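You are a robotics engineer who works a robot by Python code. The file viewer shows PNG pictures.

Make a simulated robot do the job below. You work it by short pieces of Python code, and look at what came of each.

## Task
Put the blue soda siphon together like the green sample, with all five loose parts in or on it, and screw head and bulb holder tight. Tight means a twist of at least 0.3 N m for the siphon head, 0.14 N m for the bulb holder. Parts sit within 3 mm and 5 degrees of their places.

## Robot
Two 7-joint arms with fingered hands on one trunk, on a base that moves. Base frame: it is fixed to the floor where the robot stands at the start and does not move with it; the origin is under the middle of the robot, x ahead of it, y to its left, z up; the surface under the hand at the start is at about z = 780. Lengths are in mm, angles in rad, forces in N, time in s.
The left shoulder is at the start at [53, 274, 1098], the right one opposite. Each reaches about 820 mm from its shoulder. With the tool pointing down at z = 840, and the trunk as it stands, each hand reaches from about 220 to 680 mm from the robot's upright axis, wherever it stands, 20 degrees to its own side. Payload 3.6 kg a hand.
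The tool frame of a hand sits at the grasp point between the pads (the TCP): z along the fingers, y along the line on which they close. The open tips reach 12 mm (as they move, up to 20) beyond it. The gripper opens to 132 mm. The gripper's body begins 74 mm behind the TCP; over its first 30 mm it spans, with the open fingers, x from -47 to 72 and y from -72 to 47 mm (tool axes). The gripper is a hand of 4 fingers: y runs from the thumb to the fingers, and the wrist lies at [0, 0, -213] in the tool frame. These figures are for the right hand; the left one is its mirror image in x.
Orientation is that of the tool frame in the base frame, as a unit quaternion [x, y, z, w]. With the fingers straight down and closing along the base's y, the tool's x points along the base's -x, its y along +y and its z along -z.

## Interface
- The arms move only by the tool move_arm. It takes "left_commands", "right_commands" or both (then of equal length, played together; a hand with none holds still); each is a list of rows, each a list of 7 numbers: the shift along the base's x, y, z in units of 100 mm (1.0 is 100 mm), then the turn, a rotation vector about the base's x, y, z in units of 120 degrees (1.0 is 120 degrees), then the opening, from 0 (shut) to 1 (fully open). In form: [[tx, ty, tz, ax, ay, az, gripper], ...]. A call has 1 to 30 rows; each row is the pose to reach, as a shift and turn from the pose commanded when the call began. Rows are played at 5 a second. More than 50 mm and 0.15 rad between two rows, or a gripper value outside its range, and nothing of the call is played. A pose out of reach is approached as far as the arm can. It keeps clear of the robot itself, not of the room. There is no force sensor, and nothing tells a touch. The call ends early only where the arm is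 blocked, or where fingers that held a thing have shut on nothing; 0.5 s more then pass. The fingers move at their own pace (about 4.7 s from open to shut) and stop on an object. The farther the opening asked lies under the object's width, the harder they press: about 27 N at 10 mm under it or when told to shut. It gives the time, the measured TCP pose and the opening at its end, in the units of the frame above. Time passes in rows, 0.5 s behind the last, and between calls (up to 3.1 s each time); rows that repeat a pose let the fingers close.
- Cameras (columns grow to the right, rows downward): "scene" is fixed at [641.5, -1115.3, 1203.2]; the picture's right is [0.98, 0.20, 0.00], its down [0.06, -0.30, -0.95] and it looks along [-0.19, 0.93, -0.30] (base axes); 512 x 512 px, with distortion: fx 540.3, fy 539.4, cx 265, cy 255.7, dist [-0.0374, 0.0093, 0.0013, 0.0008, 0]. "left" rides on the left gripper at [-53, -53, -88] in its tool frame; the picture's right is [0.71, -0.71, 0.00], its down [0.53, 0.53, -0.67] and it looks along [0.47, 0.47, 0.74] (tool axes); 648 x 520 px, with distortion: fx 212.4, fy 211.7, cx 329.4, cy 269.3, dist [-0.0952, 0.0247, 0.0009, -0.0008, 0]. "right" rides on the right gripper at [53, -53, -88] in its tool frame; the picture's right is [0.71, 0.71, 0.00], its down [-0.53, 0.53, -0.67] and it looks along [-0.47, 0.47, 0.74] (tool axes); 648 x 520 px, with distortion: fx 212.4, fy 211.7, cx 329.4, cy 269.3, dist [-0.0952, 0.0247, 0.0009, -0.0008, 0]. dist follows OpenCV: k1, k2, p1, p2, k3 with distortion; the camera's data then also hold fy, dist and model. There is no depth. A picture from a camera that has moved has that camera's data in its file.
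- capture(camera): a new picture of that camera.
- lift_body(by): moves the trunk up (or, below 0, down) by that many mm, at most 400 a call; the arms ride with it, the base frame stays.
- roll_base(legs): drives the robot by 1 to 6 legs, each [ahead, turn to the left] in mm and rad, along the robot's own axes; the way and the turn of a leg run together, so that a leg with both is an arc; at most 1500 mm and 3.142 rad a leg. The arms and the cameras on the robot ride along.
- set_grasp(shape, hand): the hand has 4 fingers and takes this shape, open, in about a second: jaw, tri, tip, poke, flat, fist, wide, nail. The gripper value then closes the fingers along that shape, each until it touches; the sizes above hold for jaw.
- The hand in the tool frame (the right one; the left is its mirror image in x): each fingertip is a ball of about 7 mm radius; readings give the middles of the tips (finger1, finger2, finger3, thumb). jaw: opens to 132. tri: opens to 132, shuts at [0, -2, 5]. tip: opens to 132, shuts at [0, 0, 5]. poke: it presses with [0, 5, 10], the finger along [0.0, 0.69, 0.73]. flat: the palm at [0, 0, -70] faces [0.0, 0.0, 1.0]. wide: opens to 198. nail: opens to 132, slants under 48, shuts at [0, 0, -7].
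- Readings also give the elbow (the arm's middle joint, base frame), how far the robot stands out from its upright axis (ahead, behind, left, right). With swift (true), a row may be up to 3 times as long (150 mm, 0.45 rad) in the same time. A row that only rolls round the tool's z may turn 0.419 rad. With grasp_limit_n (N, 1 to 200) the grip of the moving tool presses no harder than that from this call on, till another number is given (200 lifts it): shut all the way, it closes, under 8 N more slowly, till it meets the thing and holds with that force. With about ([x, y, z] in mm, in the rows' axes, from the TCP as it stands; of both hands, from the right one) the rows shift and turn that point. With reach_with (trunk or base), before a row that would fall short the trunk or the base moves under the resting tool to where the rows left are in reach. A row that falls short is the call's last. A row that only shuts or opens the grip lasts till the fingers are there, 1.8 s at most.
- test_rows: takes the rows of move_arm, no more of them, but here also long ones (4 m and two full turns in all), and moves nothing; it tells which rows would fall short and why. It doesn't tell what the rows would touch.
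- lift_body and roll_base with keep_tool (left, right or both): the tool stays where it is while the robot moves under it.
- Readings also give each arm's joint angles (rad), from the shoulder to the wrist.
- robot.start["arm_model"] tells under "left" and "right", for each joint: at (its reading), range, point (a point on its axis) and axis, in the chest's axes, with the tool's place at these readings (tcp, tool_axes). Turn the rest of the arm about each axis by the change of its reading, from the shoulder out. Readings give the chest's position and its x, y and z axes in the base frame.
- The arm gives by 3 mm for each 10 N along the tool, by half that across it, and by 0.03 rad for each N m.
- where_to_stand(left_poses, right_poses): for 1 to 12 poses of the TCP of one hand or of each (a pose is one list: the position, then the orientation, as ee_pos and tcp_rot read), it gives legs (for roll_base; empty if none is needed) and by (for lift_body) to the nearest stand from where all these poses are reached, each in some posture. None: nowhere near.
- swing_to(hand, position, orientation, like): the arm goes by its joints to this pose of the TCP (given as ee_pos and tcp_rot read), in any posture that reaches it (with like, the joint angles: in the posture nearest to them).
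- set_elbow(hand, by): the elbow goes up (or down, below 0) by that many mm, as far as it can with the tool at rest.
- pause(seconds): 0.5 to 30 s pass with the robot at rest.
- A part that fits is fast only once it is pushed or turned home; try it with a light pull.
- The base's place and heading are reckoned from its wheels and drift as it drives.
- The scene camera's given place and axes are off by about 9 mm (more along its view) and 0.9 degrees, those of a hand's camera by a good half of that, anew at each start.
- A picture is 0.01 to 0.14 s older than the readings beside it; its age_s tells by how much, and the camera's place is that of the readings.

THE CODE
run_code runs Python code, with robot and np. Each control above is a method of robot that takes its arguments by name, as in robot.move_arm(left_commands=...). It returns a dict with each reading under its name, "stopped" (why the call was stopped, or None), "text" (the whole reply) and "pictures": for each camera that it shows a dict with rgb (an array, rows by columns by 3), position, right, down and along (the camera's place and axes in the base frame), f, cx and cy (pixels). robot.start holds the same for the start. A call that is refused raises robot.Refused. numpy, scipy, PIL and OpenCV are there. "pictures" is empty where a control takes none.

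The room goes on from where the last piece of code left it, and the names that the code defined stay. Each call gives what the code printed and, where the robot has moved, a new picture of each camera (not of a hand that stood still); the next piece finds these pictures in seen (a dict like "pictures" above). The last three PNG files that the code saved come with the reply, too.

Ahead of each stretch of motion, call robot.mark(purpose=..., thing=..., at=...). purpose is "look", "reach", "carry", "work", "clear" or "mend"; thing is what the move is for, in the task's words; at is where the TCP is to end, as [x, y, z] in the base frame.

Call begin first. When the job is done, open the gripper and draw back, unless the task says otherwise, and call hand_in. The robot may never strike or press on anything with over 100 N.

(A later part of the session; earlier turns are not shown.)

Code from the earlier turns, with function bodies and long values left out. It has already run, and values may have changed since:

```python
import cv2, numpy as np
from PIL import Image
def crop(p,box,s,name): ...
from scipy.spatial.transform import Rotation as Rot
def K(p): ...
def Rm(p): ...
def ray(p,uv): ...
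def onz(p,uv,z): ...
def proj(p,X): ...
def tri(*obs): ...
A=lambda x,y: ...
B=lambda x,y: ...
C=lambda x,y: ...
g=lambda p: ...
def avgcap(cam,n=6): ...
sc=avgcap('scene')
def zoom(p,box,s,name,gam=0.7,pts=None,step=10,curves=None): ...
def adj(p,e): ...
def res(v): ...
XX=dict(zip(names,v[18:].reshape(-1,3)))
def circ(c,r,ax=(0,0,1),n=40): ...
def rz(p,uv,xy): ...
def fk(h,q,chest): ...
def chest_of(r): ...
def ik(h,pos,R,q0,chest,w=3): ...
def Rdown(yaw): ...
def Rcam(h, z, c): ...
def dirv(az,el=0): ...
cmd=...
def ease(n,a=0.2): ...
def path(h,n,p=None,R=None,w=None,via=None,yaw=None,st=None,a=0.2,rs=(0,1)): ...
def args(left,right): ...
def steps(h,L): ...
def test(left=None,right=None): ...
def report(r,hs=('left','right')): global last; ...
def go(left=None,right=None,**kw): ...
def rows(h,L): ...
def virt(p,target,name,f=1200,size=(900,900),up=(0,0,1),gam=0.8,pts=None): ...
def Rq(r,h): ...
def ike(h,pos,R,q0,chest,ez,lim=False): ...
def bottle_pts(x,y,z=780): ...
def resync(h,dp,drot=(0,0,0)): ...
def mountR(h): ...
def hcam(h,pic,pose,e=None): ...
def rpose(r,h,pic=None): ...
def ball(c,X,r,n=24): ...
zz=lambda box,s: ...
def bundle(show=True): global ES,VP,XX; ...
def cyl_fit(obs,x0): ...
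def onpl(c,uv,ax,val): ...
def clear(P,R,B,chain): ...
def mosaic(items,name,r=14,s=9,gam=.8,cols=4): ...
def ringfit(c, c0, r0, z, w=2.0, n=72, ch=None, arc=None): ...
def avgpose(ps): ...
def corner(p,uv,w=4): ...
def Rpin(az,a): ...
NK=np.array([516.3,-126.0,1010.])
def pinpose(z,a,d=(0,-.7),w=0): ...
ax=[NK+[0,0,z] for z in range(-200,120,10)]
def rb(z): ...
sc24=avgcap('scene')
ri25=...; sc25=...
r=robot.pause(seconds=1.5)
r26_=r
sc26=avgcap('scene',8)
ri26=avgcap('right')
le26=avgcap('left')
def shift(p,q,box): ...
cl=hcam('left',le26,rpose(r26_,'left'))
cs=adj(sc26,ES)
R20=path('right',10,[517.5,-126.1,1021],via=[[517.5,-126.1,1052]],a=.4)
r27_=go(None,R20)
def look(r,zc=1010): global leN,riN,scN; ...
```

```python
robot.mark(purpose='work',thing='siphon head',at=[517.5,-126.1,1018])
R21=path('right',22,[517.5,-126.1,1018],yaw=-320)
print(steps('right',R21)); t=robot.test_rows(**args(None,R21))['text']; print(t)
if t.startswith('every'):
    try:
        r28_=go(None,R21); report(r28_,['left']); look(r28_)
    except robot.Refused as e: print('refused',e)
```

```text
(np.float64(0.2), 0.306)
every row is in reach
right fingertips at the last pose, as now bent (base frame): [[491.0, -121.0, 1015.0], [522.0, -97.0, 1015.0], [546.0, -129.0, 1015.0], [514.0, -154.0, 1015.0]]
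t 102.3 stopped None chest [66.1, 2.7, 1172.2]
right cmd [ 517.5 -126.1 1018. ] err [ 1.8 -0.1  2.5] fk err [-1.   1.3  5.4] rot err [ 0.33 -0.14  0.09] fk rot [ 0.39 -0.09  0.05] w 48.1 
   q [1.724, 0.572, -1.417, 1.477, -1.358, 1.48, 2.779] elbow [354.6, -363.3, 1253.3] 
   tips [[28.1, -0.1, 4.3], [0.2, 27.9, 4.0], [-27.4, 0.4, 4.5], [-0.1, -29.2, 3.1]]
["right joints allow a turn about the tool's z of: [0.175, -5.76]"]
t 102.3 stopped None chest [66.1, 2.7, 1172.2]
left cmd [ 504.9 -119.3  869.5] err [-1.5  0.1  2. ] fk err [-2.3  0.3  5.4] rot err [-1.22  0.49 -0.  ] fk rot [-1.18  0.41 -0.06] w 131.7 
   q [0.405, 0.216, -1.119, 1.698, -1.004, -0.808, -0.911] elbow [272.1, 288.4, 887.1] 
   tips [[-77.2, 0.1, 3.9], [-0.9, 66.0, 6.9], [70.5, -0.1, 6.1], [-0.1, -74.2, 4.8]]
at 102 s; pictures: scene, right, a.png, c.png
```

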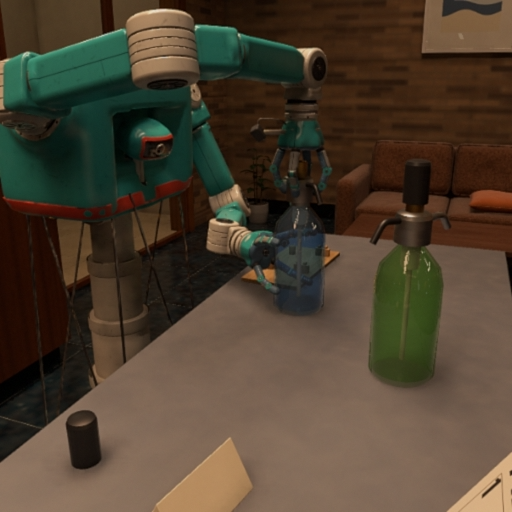

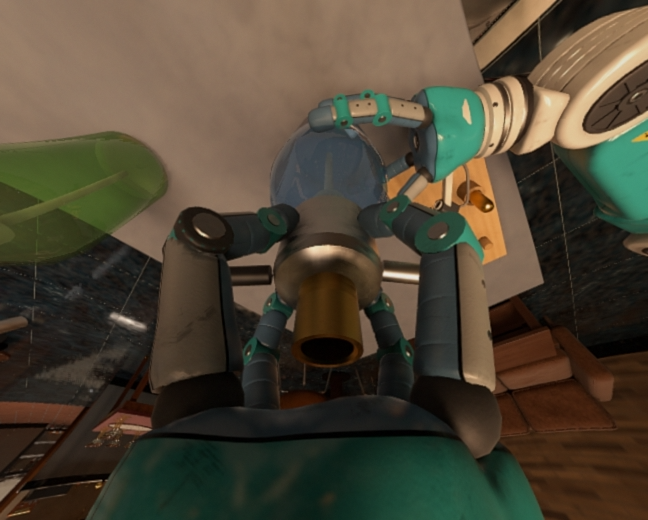

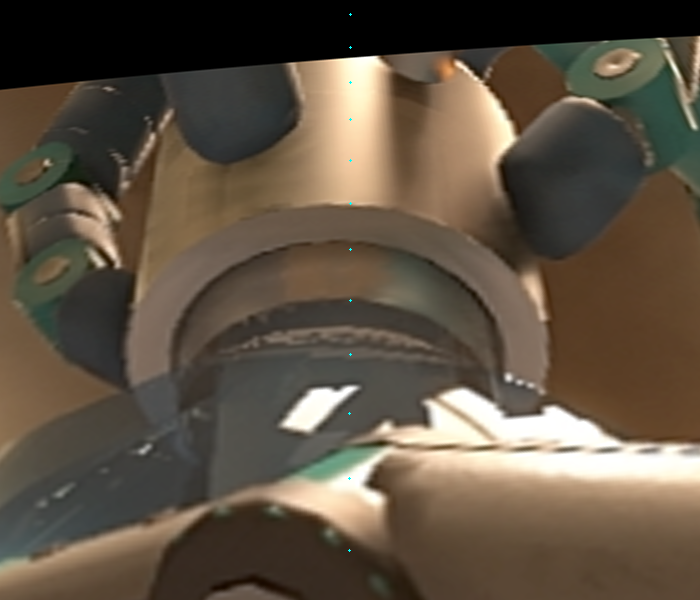

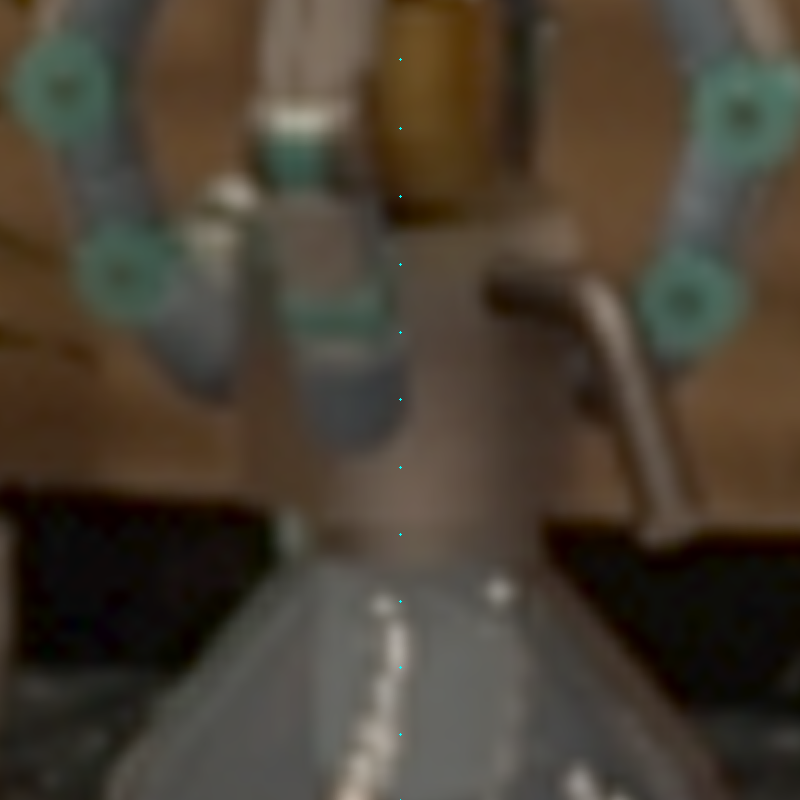

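```python
s_=adj(sc,ES); o=s_['position'][:2]
ZA=zz((360,150),8)
f=onz(s_,(402,387),782.6)[:2]; dist=np.linalg.norm(f-o)+48
_,d=ray(s_,ZA(416,733)); SM=o+d[:2]/np.hypot(*d[:2])*dist; print(SM)
for n,q in [('holder top c',(468,88)),('holder bot L',(340,420)),('holder bot R',(544,424)),('head bot L',(268,728)),('head bot R',(564,738)),('ins bot L',(322,935)),('shoulder',(152,905))]: print(n,rz(s_,ZA(*q),SM))
u=d[:2]/np.hypot(*d[:2]); print('head bottom front',rz(s_,ZA(420,776),SM-25.5*u),'holder bottom front',rz(s_,ZA(440,439),SM-17.3*u),'insert front',rz(s_,ZA(400,962),SM-12*u))
def regrip(back,wopen,hop,dz=0,n=13,dxy=(0,0)):
    c=cmd['right']; p0=c['p']+[dxy[0],dxy[1],dz]
    L=[dict(c,w=wopen)]
    if hop: L+=[dict(c,p=p0+[0,0,hop*f],w=wopen) for f in(.3,.75,1)]
    L+=path('right',n,p0+[0,0,hop],yaw=back,w=wopen,st=L[-1],a=.15)
    if hop: L+=[dict(L[-1],p=p0+[0,0,hop*f]) for f in(.75,.3,0,0)]
    else: L+=[dict(L[-1])]
    return L+[dict(L[-1],w=0)]
R22=regrip(270,64,34,dz=2.5,n=14,dxy=(.3,.3)); print(steps('right',R22),len(R22))
robot.mark(purpose='work',thing='siphon head',at=list(R22[-1]['p']))
r29_=go(None,R22)
```

```text
[ 708.67 -351.29]
holder top c (0.6, 1106.2)
holder bot L (17.5, 1047.4)
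holder bot R (17.0, 1048.8)
head bot L (25.8, 990.4)
head bot R (25.4, 992.8)
ins bot L (13.4, 952.0)
shoulder (44.1, 955.6)
head bottom front (1.3, 990.8) holder bottom front (0.3, 1048.6) insert front (0.7, 952.1)
(np.float64(15.3), 0.386) 23
t 109.3 stopped None chest [66.3, 2.6, 1172.2]
right cmd [ 517.8 -125.8 1020.5] err [ 1.3 -0.4  0. ] fk err [-0.9  0.5  2.9] rot err [-0.09 -0.08 -0.03] fk rot [-0.07 -0.03  0.01] w 45.0 
   q [1.58, 0.527, -1.199, 1.47, -1.525, 1.653, -1.911] elbow [359.6, -368.0, 1210.1] 
   tips [[26.7, 0.2, 4.0], [0.3, 29.8, 4.2], [-29.9, 0.0, 5.3], [-0.3, -26.7, 4.9]]
["right joints allow a turn about the tool's z of: [4.887, -1.047]"]
at 109 s; pictures: scene, right
```

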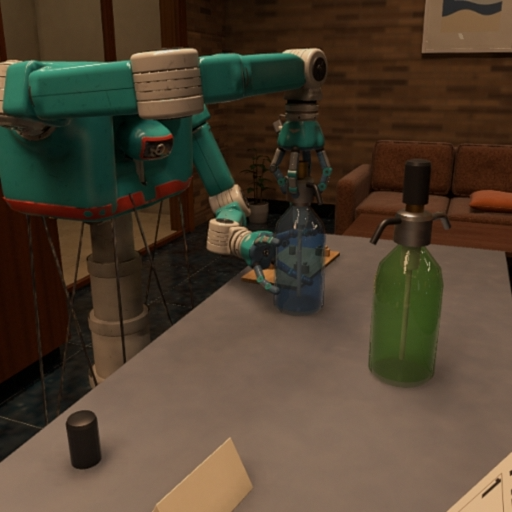

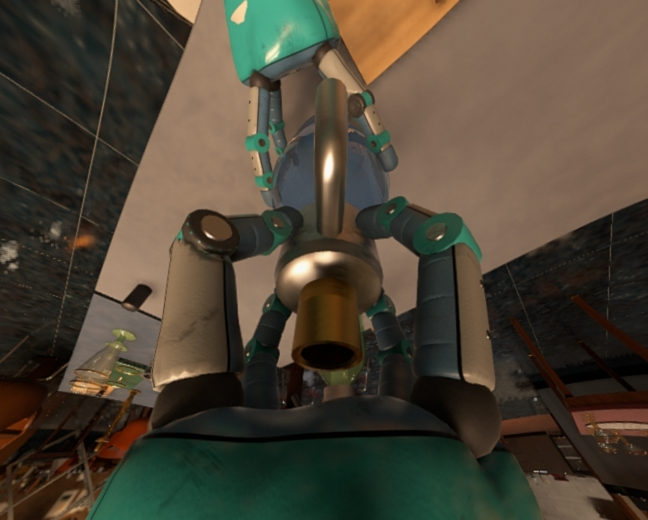

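```python
def offs(r,h='right'):
    t=np.array(r[h+'_fingertips']); return cmd[h]['R']@[(t[0,0]+t[2,0])/2,(t[1,1]+t[3,1])/2,0]
def screw(deg,n,dz,off,a=.2):
    c=cmd['right']; ctr=c['p']+off; L=[]
    for s in ease(n,a):
        Q=Rot.from_euler('z',-deg*s,degrees=True).as_matrix(); L.append({'p':ctr-Q@off+[0,0,dz*s],'R':Q@c['R'],'w':0})
    return L
off=offs(r29_)*.75; print(off)
R23=screw(270,20,-2.6,off); print(steps('right',R23))
try:
    r30_=go(None,R23); report(r30_,['left']); look(r30_)
except robot.Refused as e: print('refused',e)
```

```text
[ 0.98 -1.35 -0.  ]
(np.float64(0.5), 0.284)
t 113.8 stopped None chest [66.6, 2.5, 1172.2]
right cmd [ 517.4 -128.1 1017.9] err [-0.1  0.9 -1.1] fk err [-1.3  1.5  3. ] rot err [-0.02 -0.23  0.09] fk rot [ 0.08 -0.17  0.11] w 45.0 
   q [1.648, 0.559, -1.312, 1.484, -1.445, 1.56, 2.796] elbow [356.0, -371.1, 1231.2] 
   tips [[26.7, 0.2, 4.0], [0.3, 29.8, 4.2], [-29.9, 0.0, 5.3], [-0.3, -26.7, 4.9]]
["right joints allow a turn about the tool's z of: [0.175, -5.76]"]
t 113.8 stopped None chest [66.6, 2.5, 1172.2]
left cmd [ 504.9 -119.3  869.5] err [ 0.1 -0.3  2.4] fk err [-0.6  0.2  6.2] rot err [-1.21  0.3   0.01] fk rot [-1.26  0.25 -0.04] w 131.4 
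   q [0.407, 0.216, -1.117, 1.696, -1.007, -0.806, -0.908] elbow [272.1, 288.4, 887.1] 
   tips [[-76.8, -0.2, 2.4], [0.4, 66.4, 5.4], [70.2, -0.3, 5.2], [-0.1, -74.2, 4.8]]
at 114 s; pictures: scene, right, a.png, c.png
```

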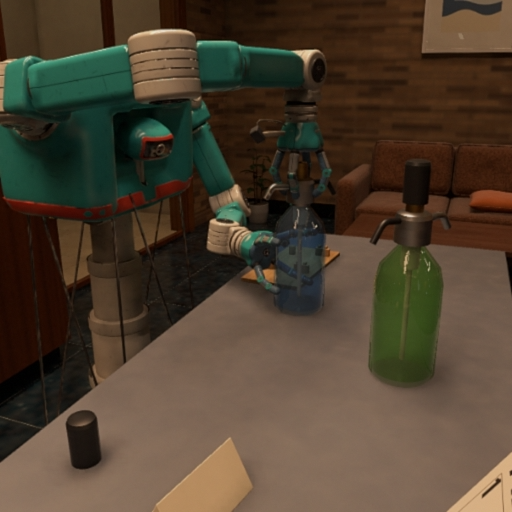

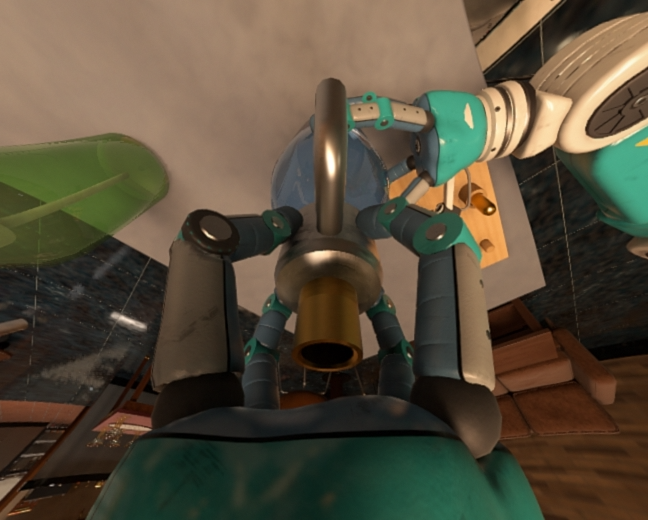

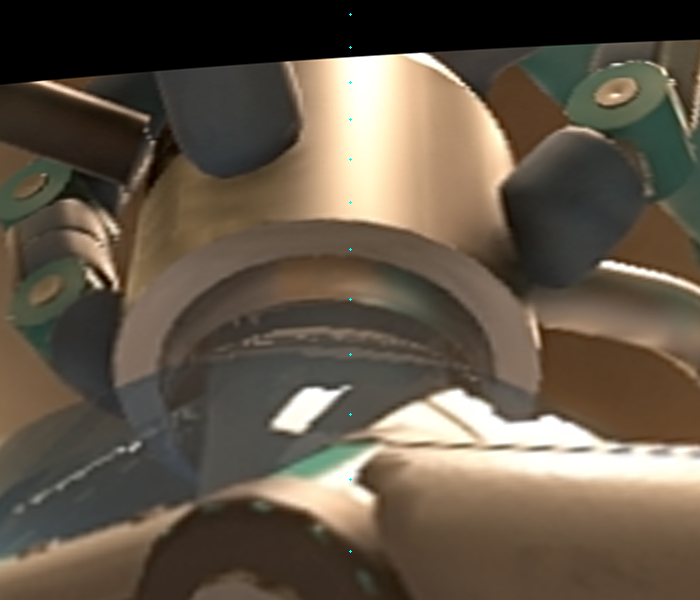

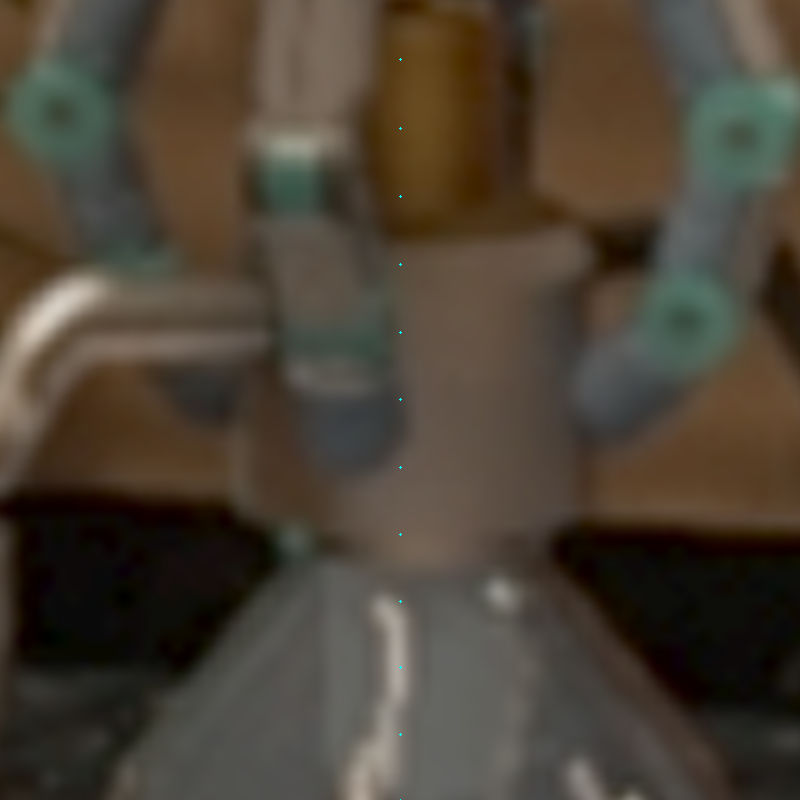

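```python
c=cmd['right']; HC=np.array([518.9,-127.1])
R24=[dict(c,w=62)]+[dict(c,p=np.r_[c['p'][:2]+(HC-c['p'][:2])*f,c['p'][2]+40*f],w=62) for f in(.3,.75,1)]
R24+=path('right',17,yaw=318,w=38,st=R24[-1],a=.15); R24+=[dict(R24[-1]),dict(R24[-1],w=0)]
print(steps('right',R24))
robot.mark(purpose='work',thing='siphon head',at=list(R24[-1]['p']))
r31_=go(None,R24); print(offs(r31_)); ri31=avgcap('right'); le31=avgcap('left')
```

```text
(np.float64(18.0), 0.374)
t 120.9 stopped None chest [66.3, 2.6, 1172.2]
right cmd [ 518.9 -127.1 1057.9] err [ 1.1  1.7 -0.3] fk err [-0.5  1.3  3.8] rot err [ 0.    0.   -0.05] fk rot [-0.   -0.03 -0.12] w 21.9 
   q [1.611, 0.522, -1.117, 1.436, -1.511, 1.744, -2.759] elbow [357.8, -361.9, 1222.0] 
   tips [[14.9, -0.1, 4.2], [-0.7, 13.8, 3.6], [-17.3, 0.1, 4.7], [-0.2, -18.0, 4.4]]
["right joints allow a turn about the tool's z of: [5.76, -0.175]"]
[-0.84 -2.27  0.  ]
at 121 s; pictures: scene, right
```

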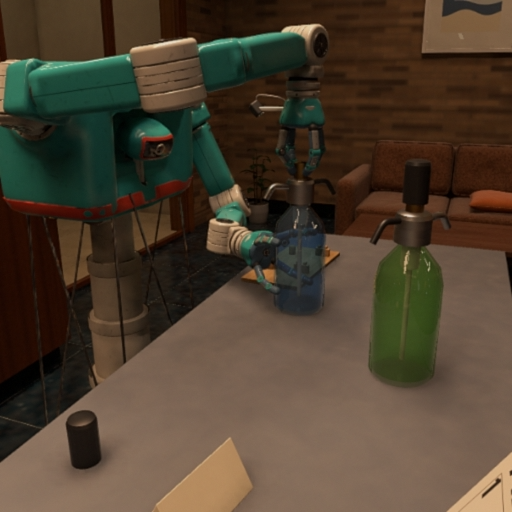

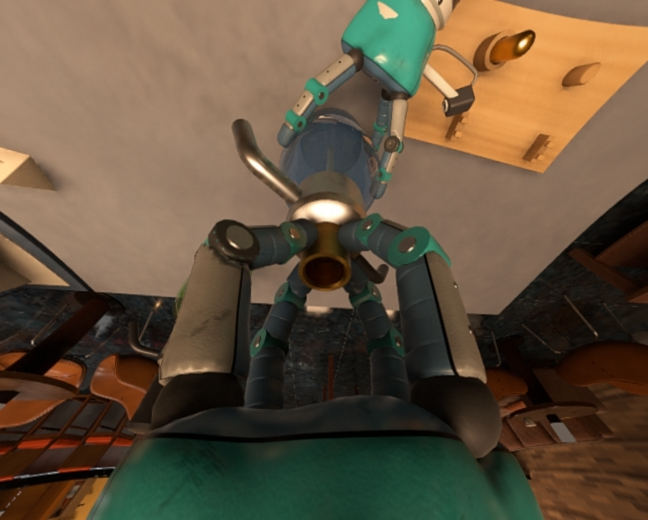

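```python
off=offs(r31_)*.85
R25=screw(320,26,-2.7,off); print(steps('right',R25))
r32_=go(None,R25); report(r32_,['left']); look(r32_)
```

```text
(np.float64(0.5), 0.259)
t 126.6 stopped None chest [66.9, 3.2, 1176.2]
right cmd [ 517.5 -127.1 1055.2] err [0.6 0.3 0.6] fk err [-0.1  1.2  2.3] rot err [0.13 0.22 0.13] fk rot [0.21 0.07 0.05] w 22.2 
   q [1.672, 0.559, -1.246, 1.454, -1.424, 1.637, 2.819] elbow [355.5, -364.0, 1245.3] 
   tips [[14.9, -0.1, 4.2], [-0.7, 13.8, 3.6], [-17.3, 0.1, 4.7], [0.1, -16.7, 3.8]]
["right joints allow a turn about the tool's z of: [0.175, -5.76]"]
t 126.6 stopped None chest [66.9, 3.2, 1176.2]
left cmd [ 504.9 -119.3  869.5] err [-0.1 -1.   2.6] fk err [-0.3  0.5  4.2] rot err [-0.93  0.24 -0.08] fk rot [-0.89  0.16 -0.09] w 131.1 
   q [0.403, 0.213, -1.121, 1.677, -1.023, -0.799, -0.894] elbow [270.1, 288.0, 894.5] 
   tips [[-76.8, -0.2, 2.4], [0.4, 66.4, 5.4], [70.2, -0.3, 5.2], [0.1, -74.4, 3.9]]
at 127 s; pictures: scene, right, a.png, c.png
```

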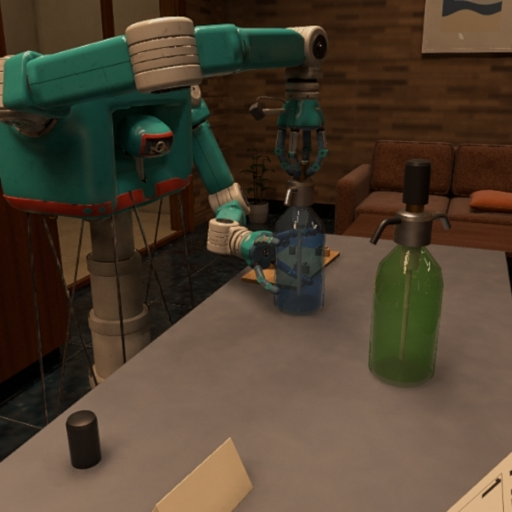

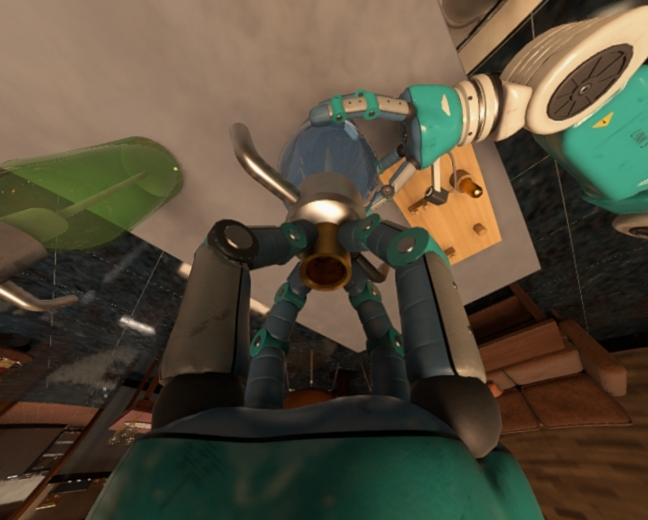

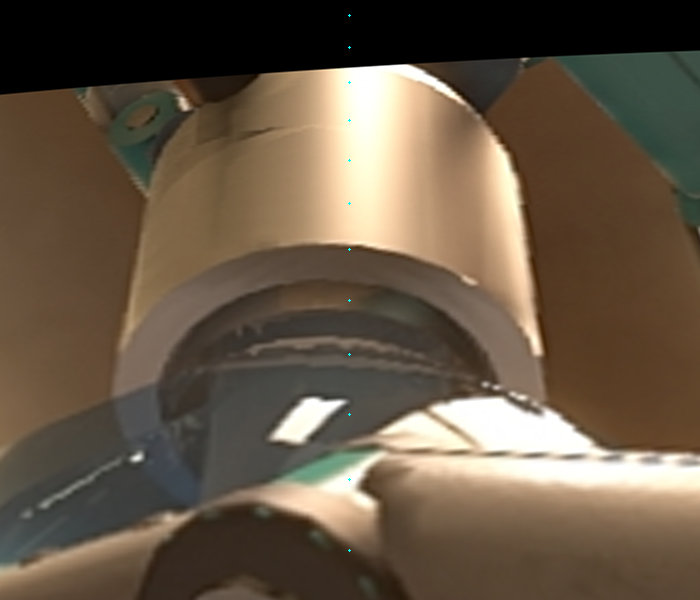

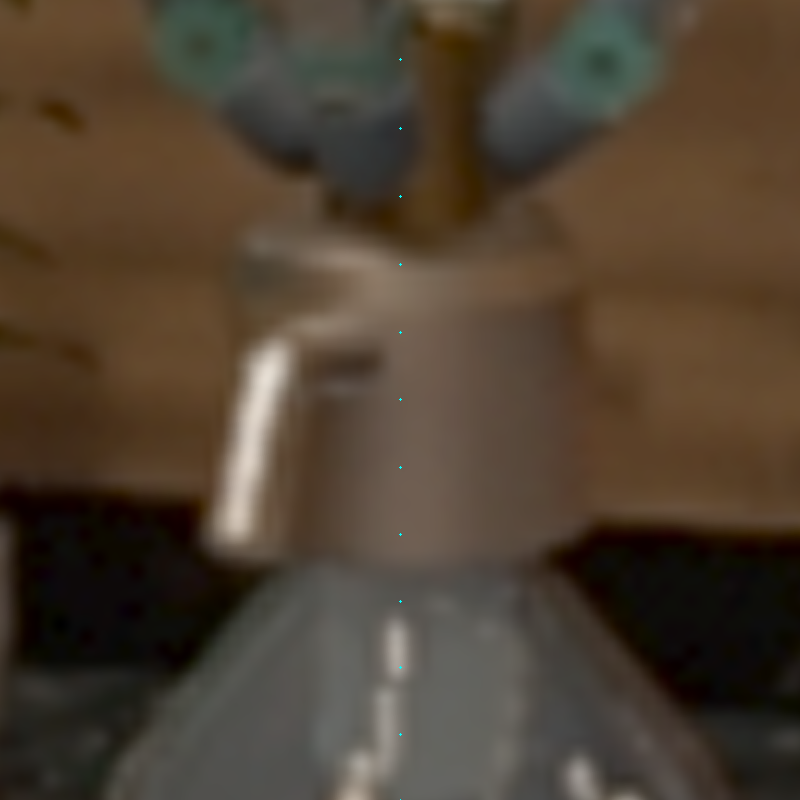

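```python
R26=regrip(200,36,0,n=11,dxy=(.9,-1.2),dz=-.3); print(steps('right',R26))
r33_=go(None,R26); ri33=avgcap('right'); le33=avgcap('left'); off=offs(r33_)*.85; print(off)
R27=screw(200,22,-1.2,off)
r34_=go(None,R27); report(r34_,['left']); look(r34_)
Image.fromarray(np.hstack([ri33['rgb'][60:330,190:470],riN['rgb'][60:330,190:470]])).resize((1120,540),Image.BICUBIC).save('b.png')
```

```text
(np.float64(0.2), 0.364)
t 132.0 stopped None chest [66.8, 3.2, 1176.2]
right cmd [ 518.4 -128.3 1054.9] err [ 1.  -0.3  0.8] fk err [0.7 0.9 2.3] rot err [-0.03  0.34  0.21] fk rot [-0.07  0.17  0.19] w 21.7 
   q [1.613, 0.532, -1.154, 1.442, -1.497, 1.712, -0.674] elbow [356.5, -363.7, 1225.4] 
   tips [[14.9, -0.1, 4.2], [0.0, 16.1, 4.1], [-16.0, 0.9, 5.3], [-0.8, -16.9, 4.6]]
["right joints allow a turn about the tool's z of: [3.665, -2.269]"]
[-0.52  0.25  0.  ]
t 136.9 stopped None chest [66.1, 2.5, 1177.6]
right cmd [ 517.5 -127.6 1053.7] err [ 1.8  1.1 -0.1] fk err [-0.1  1.   2.3] rot err [0.02 0.23 0.48] fk rot [0.05 0.12 0.46] w 21.7 
   q [1.669, 0.555, -1.25, 1.45, -1.428, 1.635, 2.81] elbow [353.2, -363.0, 1246.6] 
   tips [[14.5, 0.3, 4.2], [0.0, 16.1, 4.1], [-16.0, 0.9, 5.3], [0.4, -16.0, 3.8]]
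["right joints allow a turn about the tool's z of: [0.175, -5.76]"]
t 136.9 stopped None chest [66.1, 2.5, 1177.6]
left cmd [ 504.9 -119.3  869.5] err [ 0.2 -0.6  2.3] fk err [-1.3  0.2  4.5] rot err [-1.33  0.41 -0.14] fk rot [-1.23  0.41 -0.23] w 131.2 
   q [0.401, 0.215, -1.121, 1.676, -1.026, -0.794, -0.883] elbow [268.4, 288.2, 895.0] 
   tips [[-76.8, -0.2, 2.4], [0.4, 66.4, 5.4], [70.2, -0.3, 5.2], [0.1, -74.4, 3.9]]
at 137 s; pictures: scene, a.png, c.png, b.png
```

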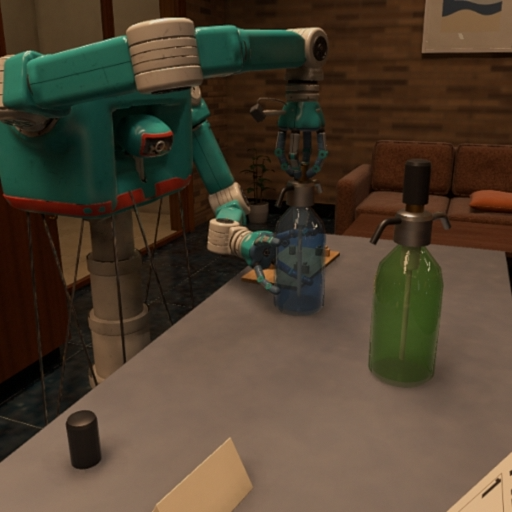

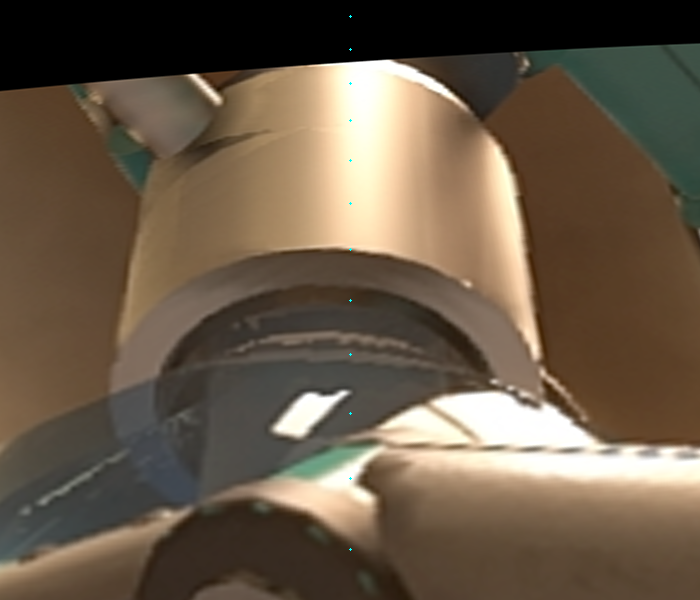

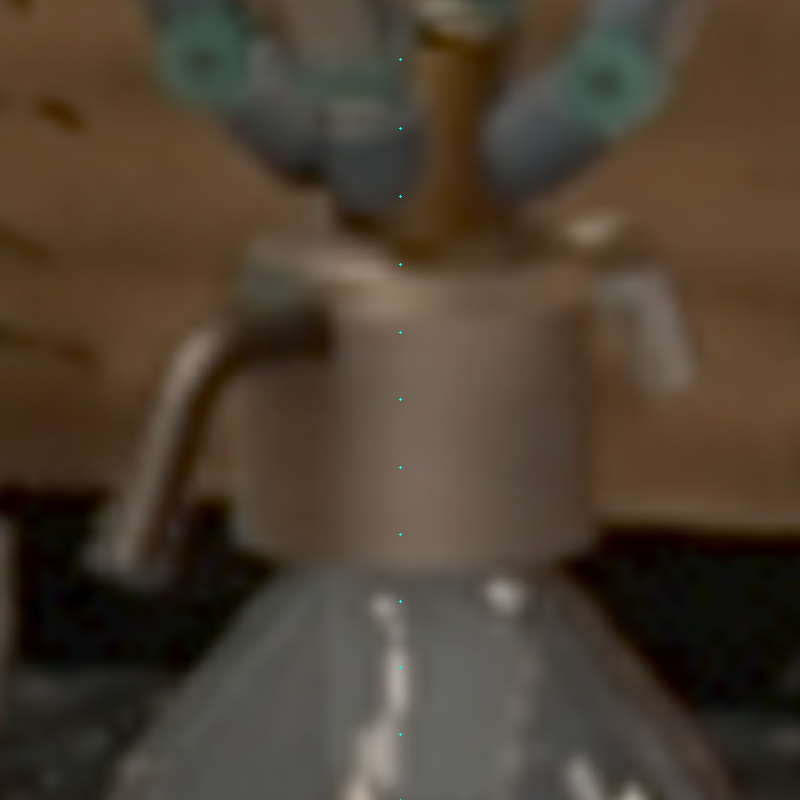

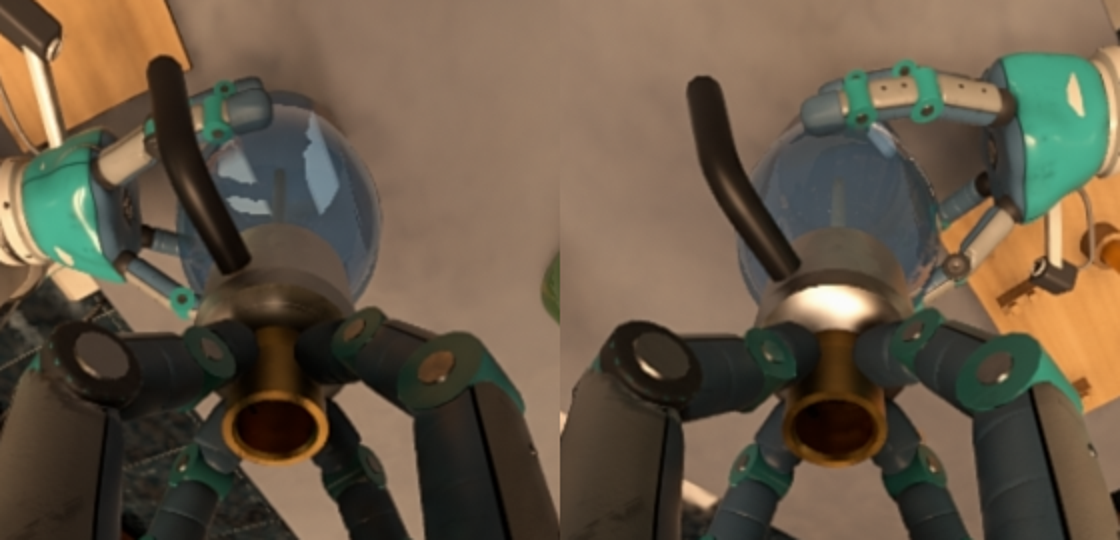

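```python
r=r34_; p,R=rpose(r,'right'); c=hcam('right',riN,(p,R))
X=onz(c,(190+(703-560)/2,60+88/2),998); a=np.degrees(np.arctan2(*(X-p)[1::-1]))%360; print(X-p,a)
yw=(a-45+8)%90+90; back=yw+10; print(yw,back)
c=cmd['right']; HC=np.array([518.2,-128.0])
R28=[dict(c,w=34)]; R28+=path('right',8,np.r_[HC,c['p'][2]],yaw=back,w=64,st=R28[-1]); R28+=path('right',5,np.r_[HC,1014.5],st=R28[-1]); R28+=[dict(R28[-1]),dict(R28[-1],w=0)]
print(steps('right',R28))
robot.mark(purpose='work',thing='siphon head',at=list(R28[-1]['p']))
r35_=go(None,R28); report(r35_,['left']); ri35=avgcap('right'); le35=avgcap('left'); sc35=avgcap('scene'); print(offs(r35_))
```

```text
[-31.15 -67.29 -56.12] 245.1597609464264
118.15976094642639 128.1597609464264
(np.float64(9.4), 0.337)
t 143.0 stopped None chest [66.0, 2.4, 1177.6]
right cmd [ 518.2 -128.  1014.5] err [1.  1.7 0.6] fk err [-0.   1.3  2.1] rot err [ 0.06  0.1  -0.17] fk rot [-0.03  0.07 -0.05] w 47.8 
   q [1.567, 0.525, -1.222, 1.466, -1.532, 1.627, 0.593] elbow [357.8, -365.5, 1210.0] 
   tips [[29.4, 0.2, 4.7], [0.1, 29.4, 3.6], [-29.2, 0.6, 4.2], [0.6, -28.5, 4.0]]
["right joints allow a turn about the tool's z of: [2.443, -3.491]"]
t 143.0 stopped None chest [66.0, 2.4, 1177.6]
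left cmd [ 504.9 -119.3  869.5] err [ 0.  -0.8  2.4] fk err [-1.5 -0.3  5.4] rot err [-1.18  0.46  0.27] fk rot [-1.21  0.37  0.07] w 130.9 
   q [0.401, 0.211, -1.121, 1.676, -1.026, -0.801, -0.887] elbow [267.8, 288.2, 894.7] 
   tips [[-78.3, 0.2, 2.0], [0.4, 66.4, 5.4], [70.2, -0.3, 5.2], [0.1, -74.4, 3.9]]
[-0.35 -0.3  -0.  ]
at 143 s; pictures: scene, right
```

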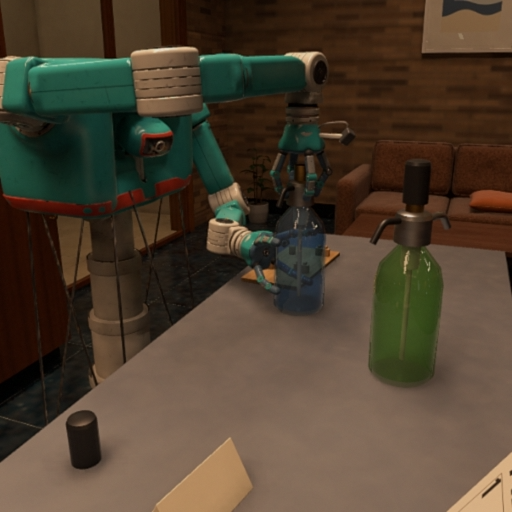

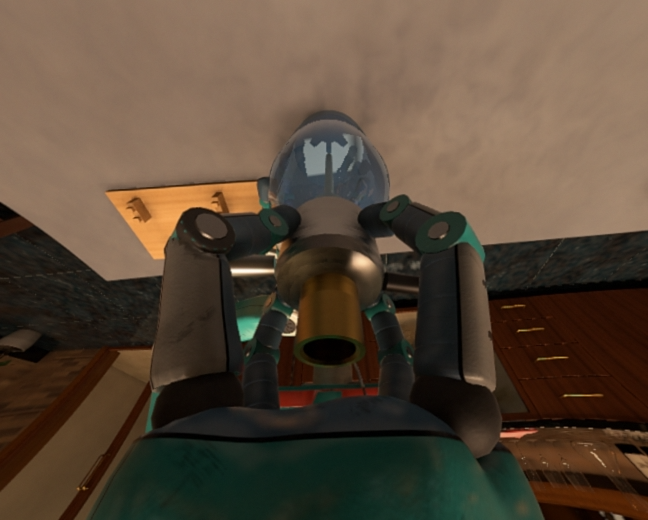

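```python
r36_=go(None,screw(20,7,-.1,np.zeros(3))); report(r36_,['left']); ri36=avgcap('right'); le36=avgcap('left'); sc36=avgcap('scene')
def pair(a,b,box,s,name):
    x0,y0,x1,y1=box; im=np.hstack([a['rgb'][y0:y1,x0:x1],b['rgb'][y0:y1,x0:x1]]); im=(255*(im/255.)**.75).astype(np.uint8); Image.fromarray(im).resize((int(im.shape[1]*s),int(im.shape[0]*s)),Image.BICUBIC).save(name)
pair(ri35,ri36,(215,180,445,380),2.6,'a.png'); pair(sc35,sc36,(260,150,340,230),7,'b.png'); pair(le35,le36,(180,140,648,380),1.5,'c.png')
```

```text
t 144.9 stopped None chest [66.4, 2.4, 1177.6]
right cmd [ 518.2 -128.  1014.4] err [1.1 1.3 0.7] fk err [0.6 0.4 2.4] rot err [0.06 0.25 1.41] fk rot [0.11 0.13 1.27] w 47.9 
   q [1.569, 0.529, -1.225, 1.466, -1.527, 1.623, 0.916] elbow [355.8, -367.0, 1211.7] 
   tips [[29.4, 0.2, 4.7], [0.1, 29.4, 3.6], [-29.2, 0.6, 4.2], [0.6, -28.5, 4.0]]
["right joints allow a turn about the tool's z of: [2.094, -3.84]"]
t 144.9 stopped None chest [66.4, 2.4, 1177.6]
left cmd [ 504.9 -119.3  869.5] err [0.6 0.9 2.6] fk err [-0.6 -0.5  5. ] rot err [-1.17  0.42 -0.94] fk rot [-1.18  0.43 -1.02] w 130.4 
   q [0.408, 0.223, -1.122, 1.679, -1.016, -0.782, -0.883] elbow [272.3, 286.5, 895.7] 
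   tips [[-76.8, 0.2, 2.6], [0.4, 66.4, 5.4], [70.2, -0.3, 5.2], [0.1, -74.4, 3.9]]
at 145 s; pictures: scene, right, a.png, b.png, c.png
```

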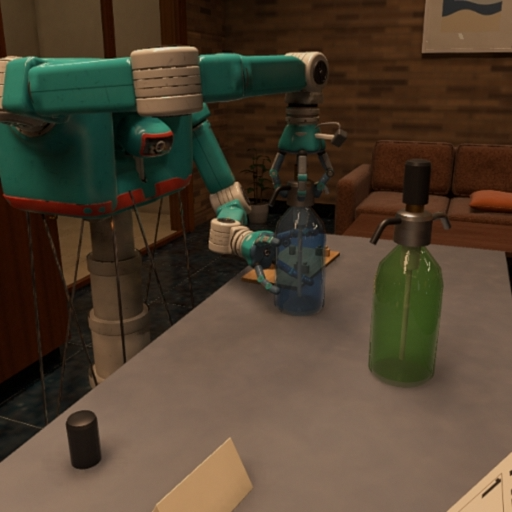

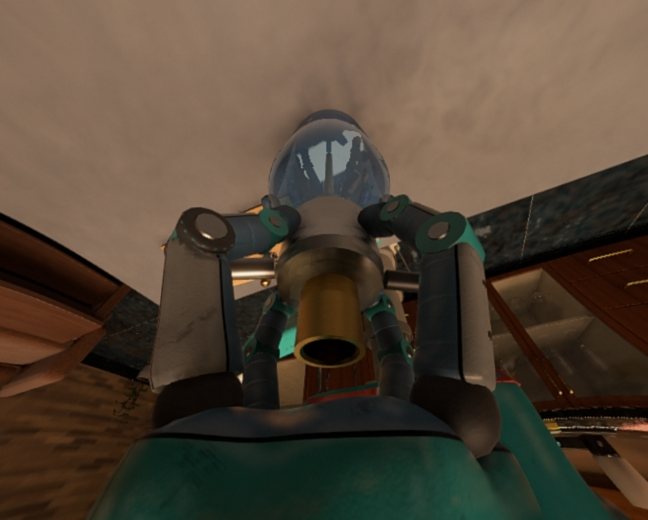

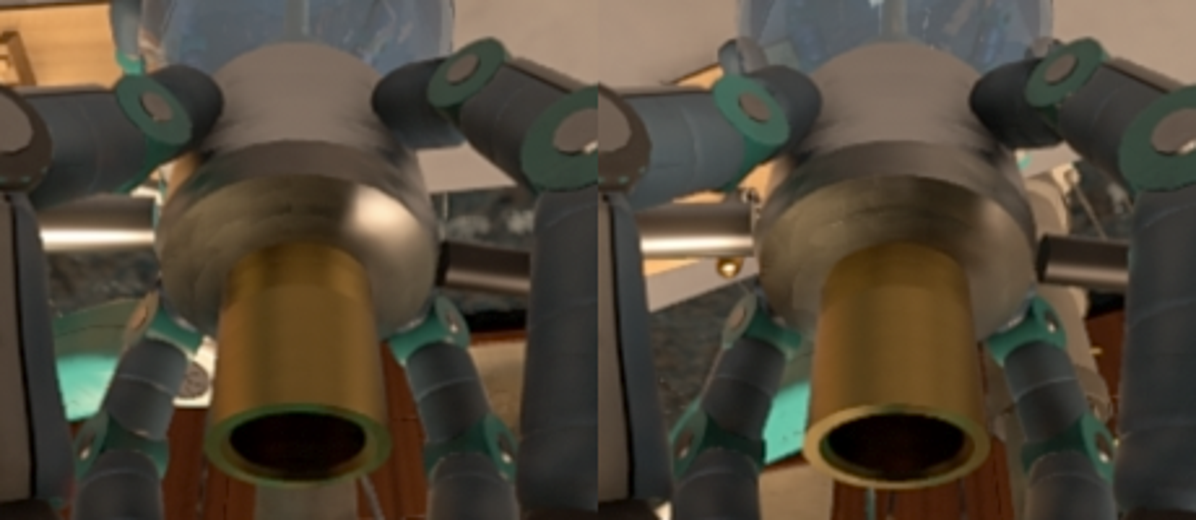

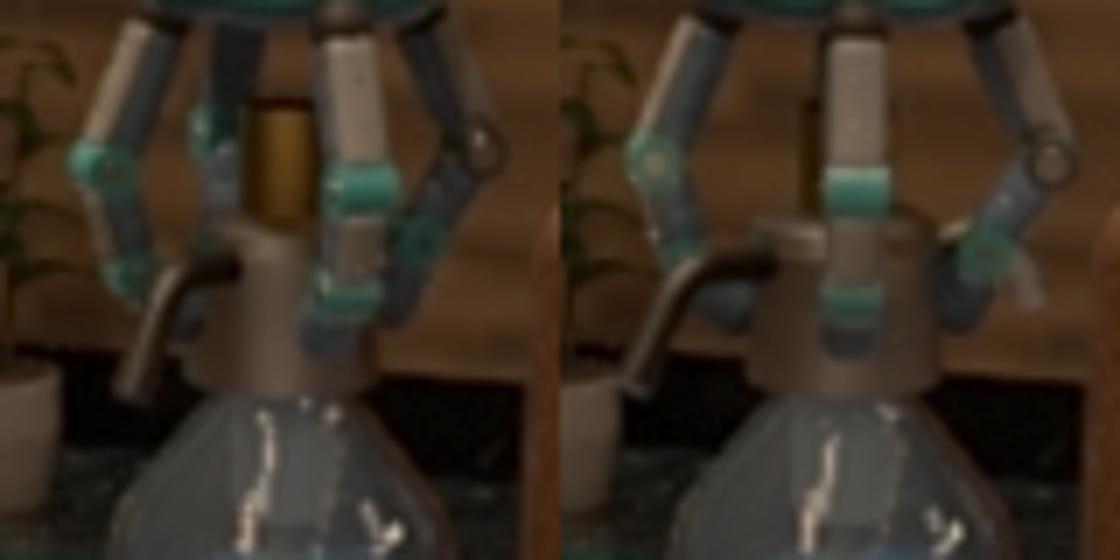

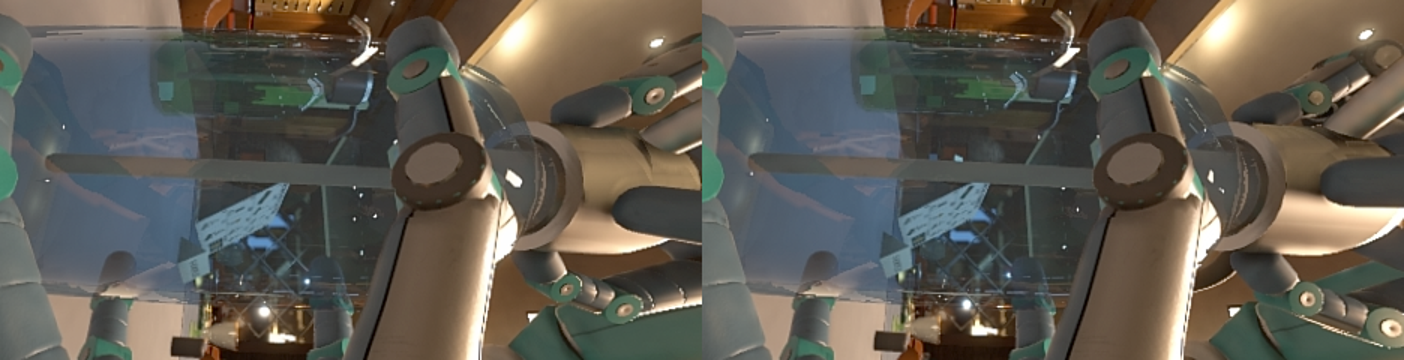

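```python
c=cmd['right']; BU=XX['bulb']
R29=[dict(c,w=63)]; R29+=path('right',20,[BU[0]-.5,BU[1]-.8,890],Rdown(170),w=63,via=[[518,-127.5,1082],[495,-70,1105],[440,52,1030]],st=R29[-1],rs=(.2,.85))
for k in R29[6:]: k['w']=34
t=robot.test_rows(**args(None,R29+path('right',2,[BU[0],BU[1],840],st=R29[-1])))['text']; print(t,steps('right',R29))
if t.startswith('every') and steps('right',R29)[1]<.15:
    robot.mark(purpose='reach',thing='gas bulb',at=[BU[0],BU[1],843])
    r37_=go(None,R29); report(r37_,['left'])
    ri37=avgcap('right'); sc37=avgcap('scene',8); c37=hcam('right',ri37,rpose(r37_,'right'))
    Z1=zoom(ri37,(280,170,380,270),9,'a.png',pts=proj(c37,np.vstack([ball(c37,BU,9),circ([BU[0],BU[1],815],15)])))
    V3=virt(adj(sc37,ES),[NK[0],NK[1],1030],'c.png',f=7000,size=(800,800),gam=.6,pts=[NK+[0,0,z] for z in range(-60,160,10)])
```

```text
every row is in reach
right fingertips at the last pose, as now bent (base frame): [[460.0, 70.0, 837.0], [426.0, 46.0, 837.0], [403.0, 80.0, 837.0], [436.0, 102.0, 837.0]] (np.float64(30.3), 0.116)
t 150.4 stopped None chest [65.8, 2.6, 1177.9]
right cmd [429.8  73.  890. ] err [1.1 2.5 1.3] fk err [0.4 1.6 3.7] rot err [-0.09  0.24  0.13] fk rot [-0.13  0.16  0.06] w 33.2 
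   q [1.536, -0.042, -1.396, 1.251, -1.682, 1.44, 0.019] elbow [359.8, -201.0, 1146.2] 
   tips [[22.7, 0.2, 4.9], [0.4, 24.0, 4.9], [-24.3, 0.1, 5.5], [0.1, -22.9, 5.1]]
["right joints allow a turn about the tool's z of: [2.967, -2.967]"]
t 150.4 stopped None chest [65.8, 2.6, 1177.9]
left cmd [ 504.9 -119.3  869.5] err [-0.3  0.2  3.3] fk err [-1.8 -0.2  4.7] rot err [-1.14  0.5  -0.07] fk rot [-1.21  0.48 -0.03] w 130.3 
   q [0.4, 0.211, -1.121, 1.674, -1.026, -0.798, -0.885] elbow [270.1, 287.9, 896.2] 
   tips [[-78.0, -0.4, 2.2], [0.4, 66.4, 5.4], [70.2, -0.3, 5.2], [0.1, -74.4, 3.9]]
at 150 s; pictures: scene, right, a.png, c.png
```

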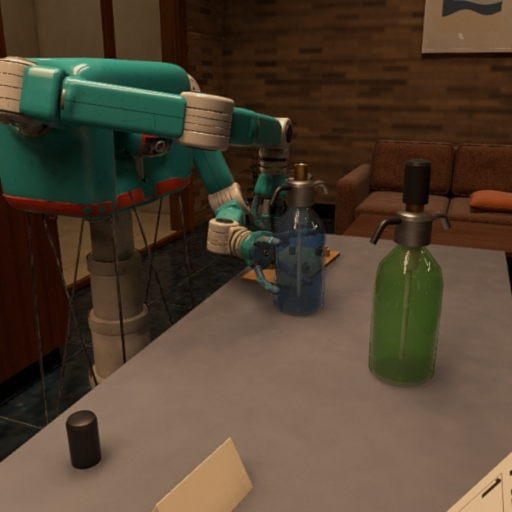

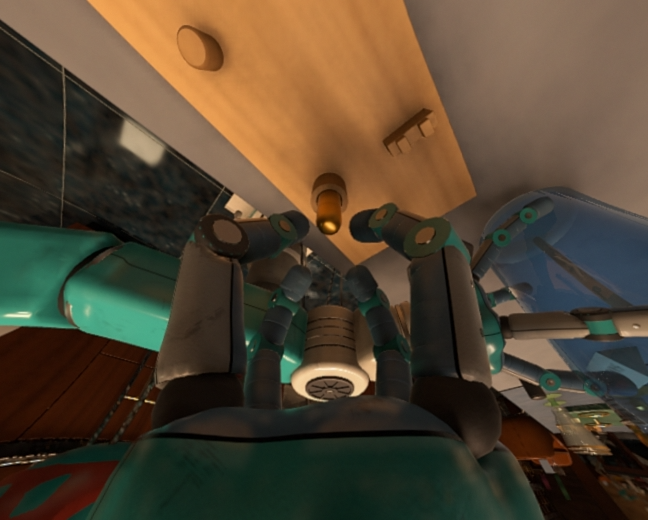

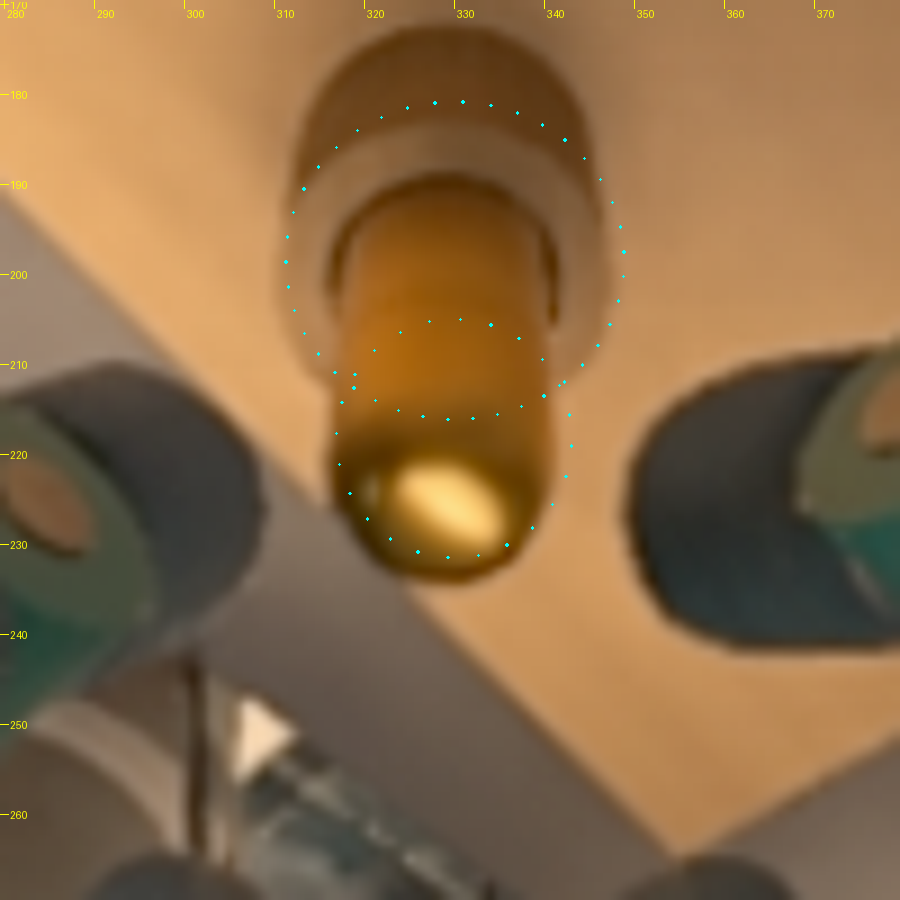

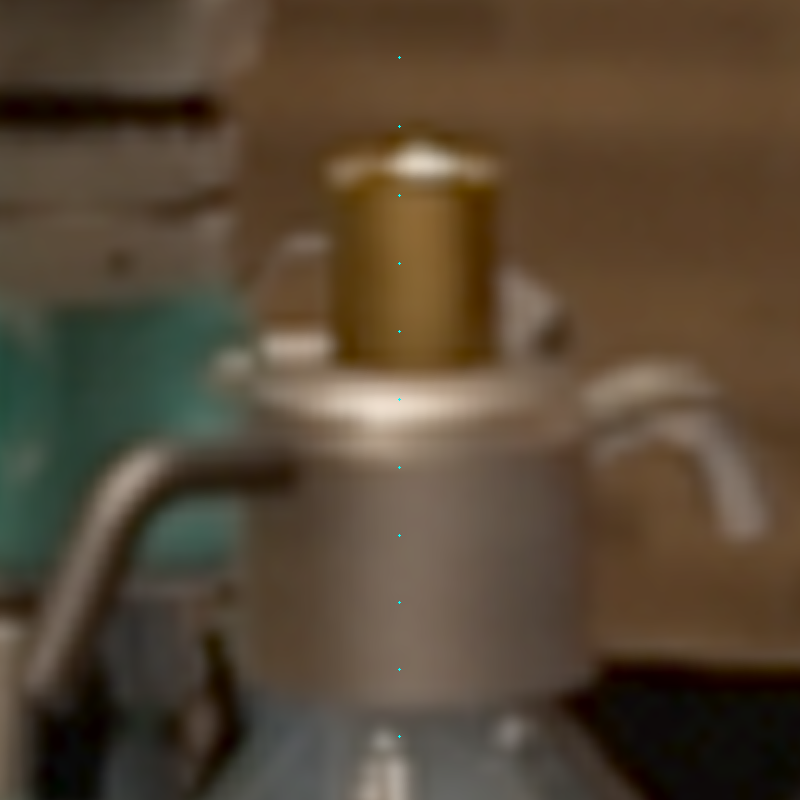

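```python
p,R=rpose(r37_,'right'); a=onz(c37,Z1(443,280),815)-p; b=onz(c37,Z1(440,468),846)-p; print(a,b)
d=(a+b)[:2]/2
R30=path('right',6,np.r_[cmd['right']['p'][:2]+d,841.5]); R30+=[dict(R30[-1]),dict(R30[-1],w=0)]
r38_=go(None,R30,grasp_limit_n=10); print(offs(r38_))
ri38=avgcap('right'); Z1=zoom(ri38,(260,190,400,330),6,'a.png')
```

```text
[ -2.2   -0.97 -76.81] [ -3.28  -1.7  -45.81]
t 154.4 stopped None chest [65.8, 2.6, 1177.9]
right cmd [427.1  71.7 841.5] err [-0.1  1.2  1.8] fk err [-1.   0.7  3.5] rot err [-0.1   0.12  0.13] fk rot [-0.24  0.08  0.09] w 12.2 
   q [1.461, -0.075, -1.473, 1.208, -1.735, 1.367, 0.009] elbow [356.7, -198.6, 1119.9] 
   tips [[14.3, 0.0, 5.9], [0.5, 12.6, 4.5], [-11.7, -0.4, 5.0], [-0.2, -12.3, 4.6]]
["right joints allow a turn about the tool's z of: [2.967, -2.967]"]
[ 1.25 -0.37 -0.  ]
at 154 s; pictures: scene, right, a.png
```

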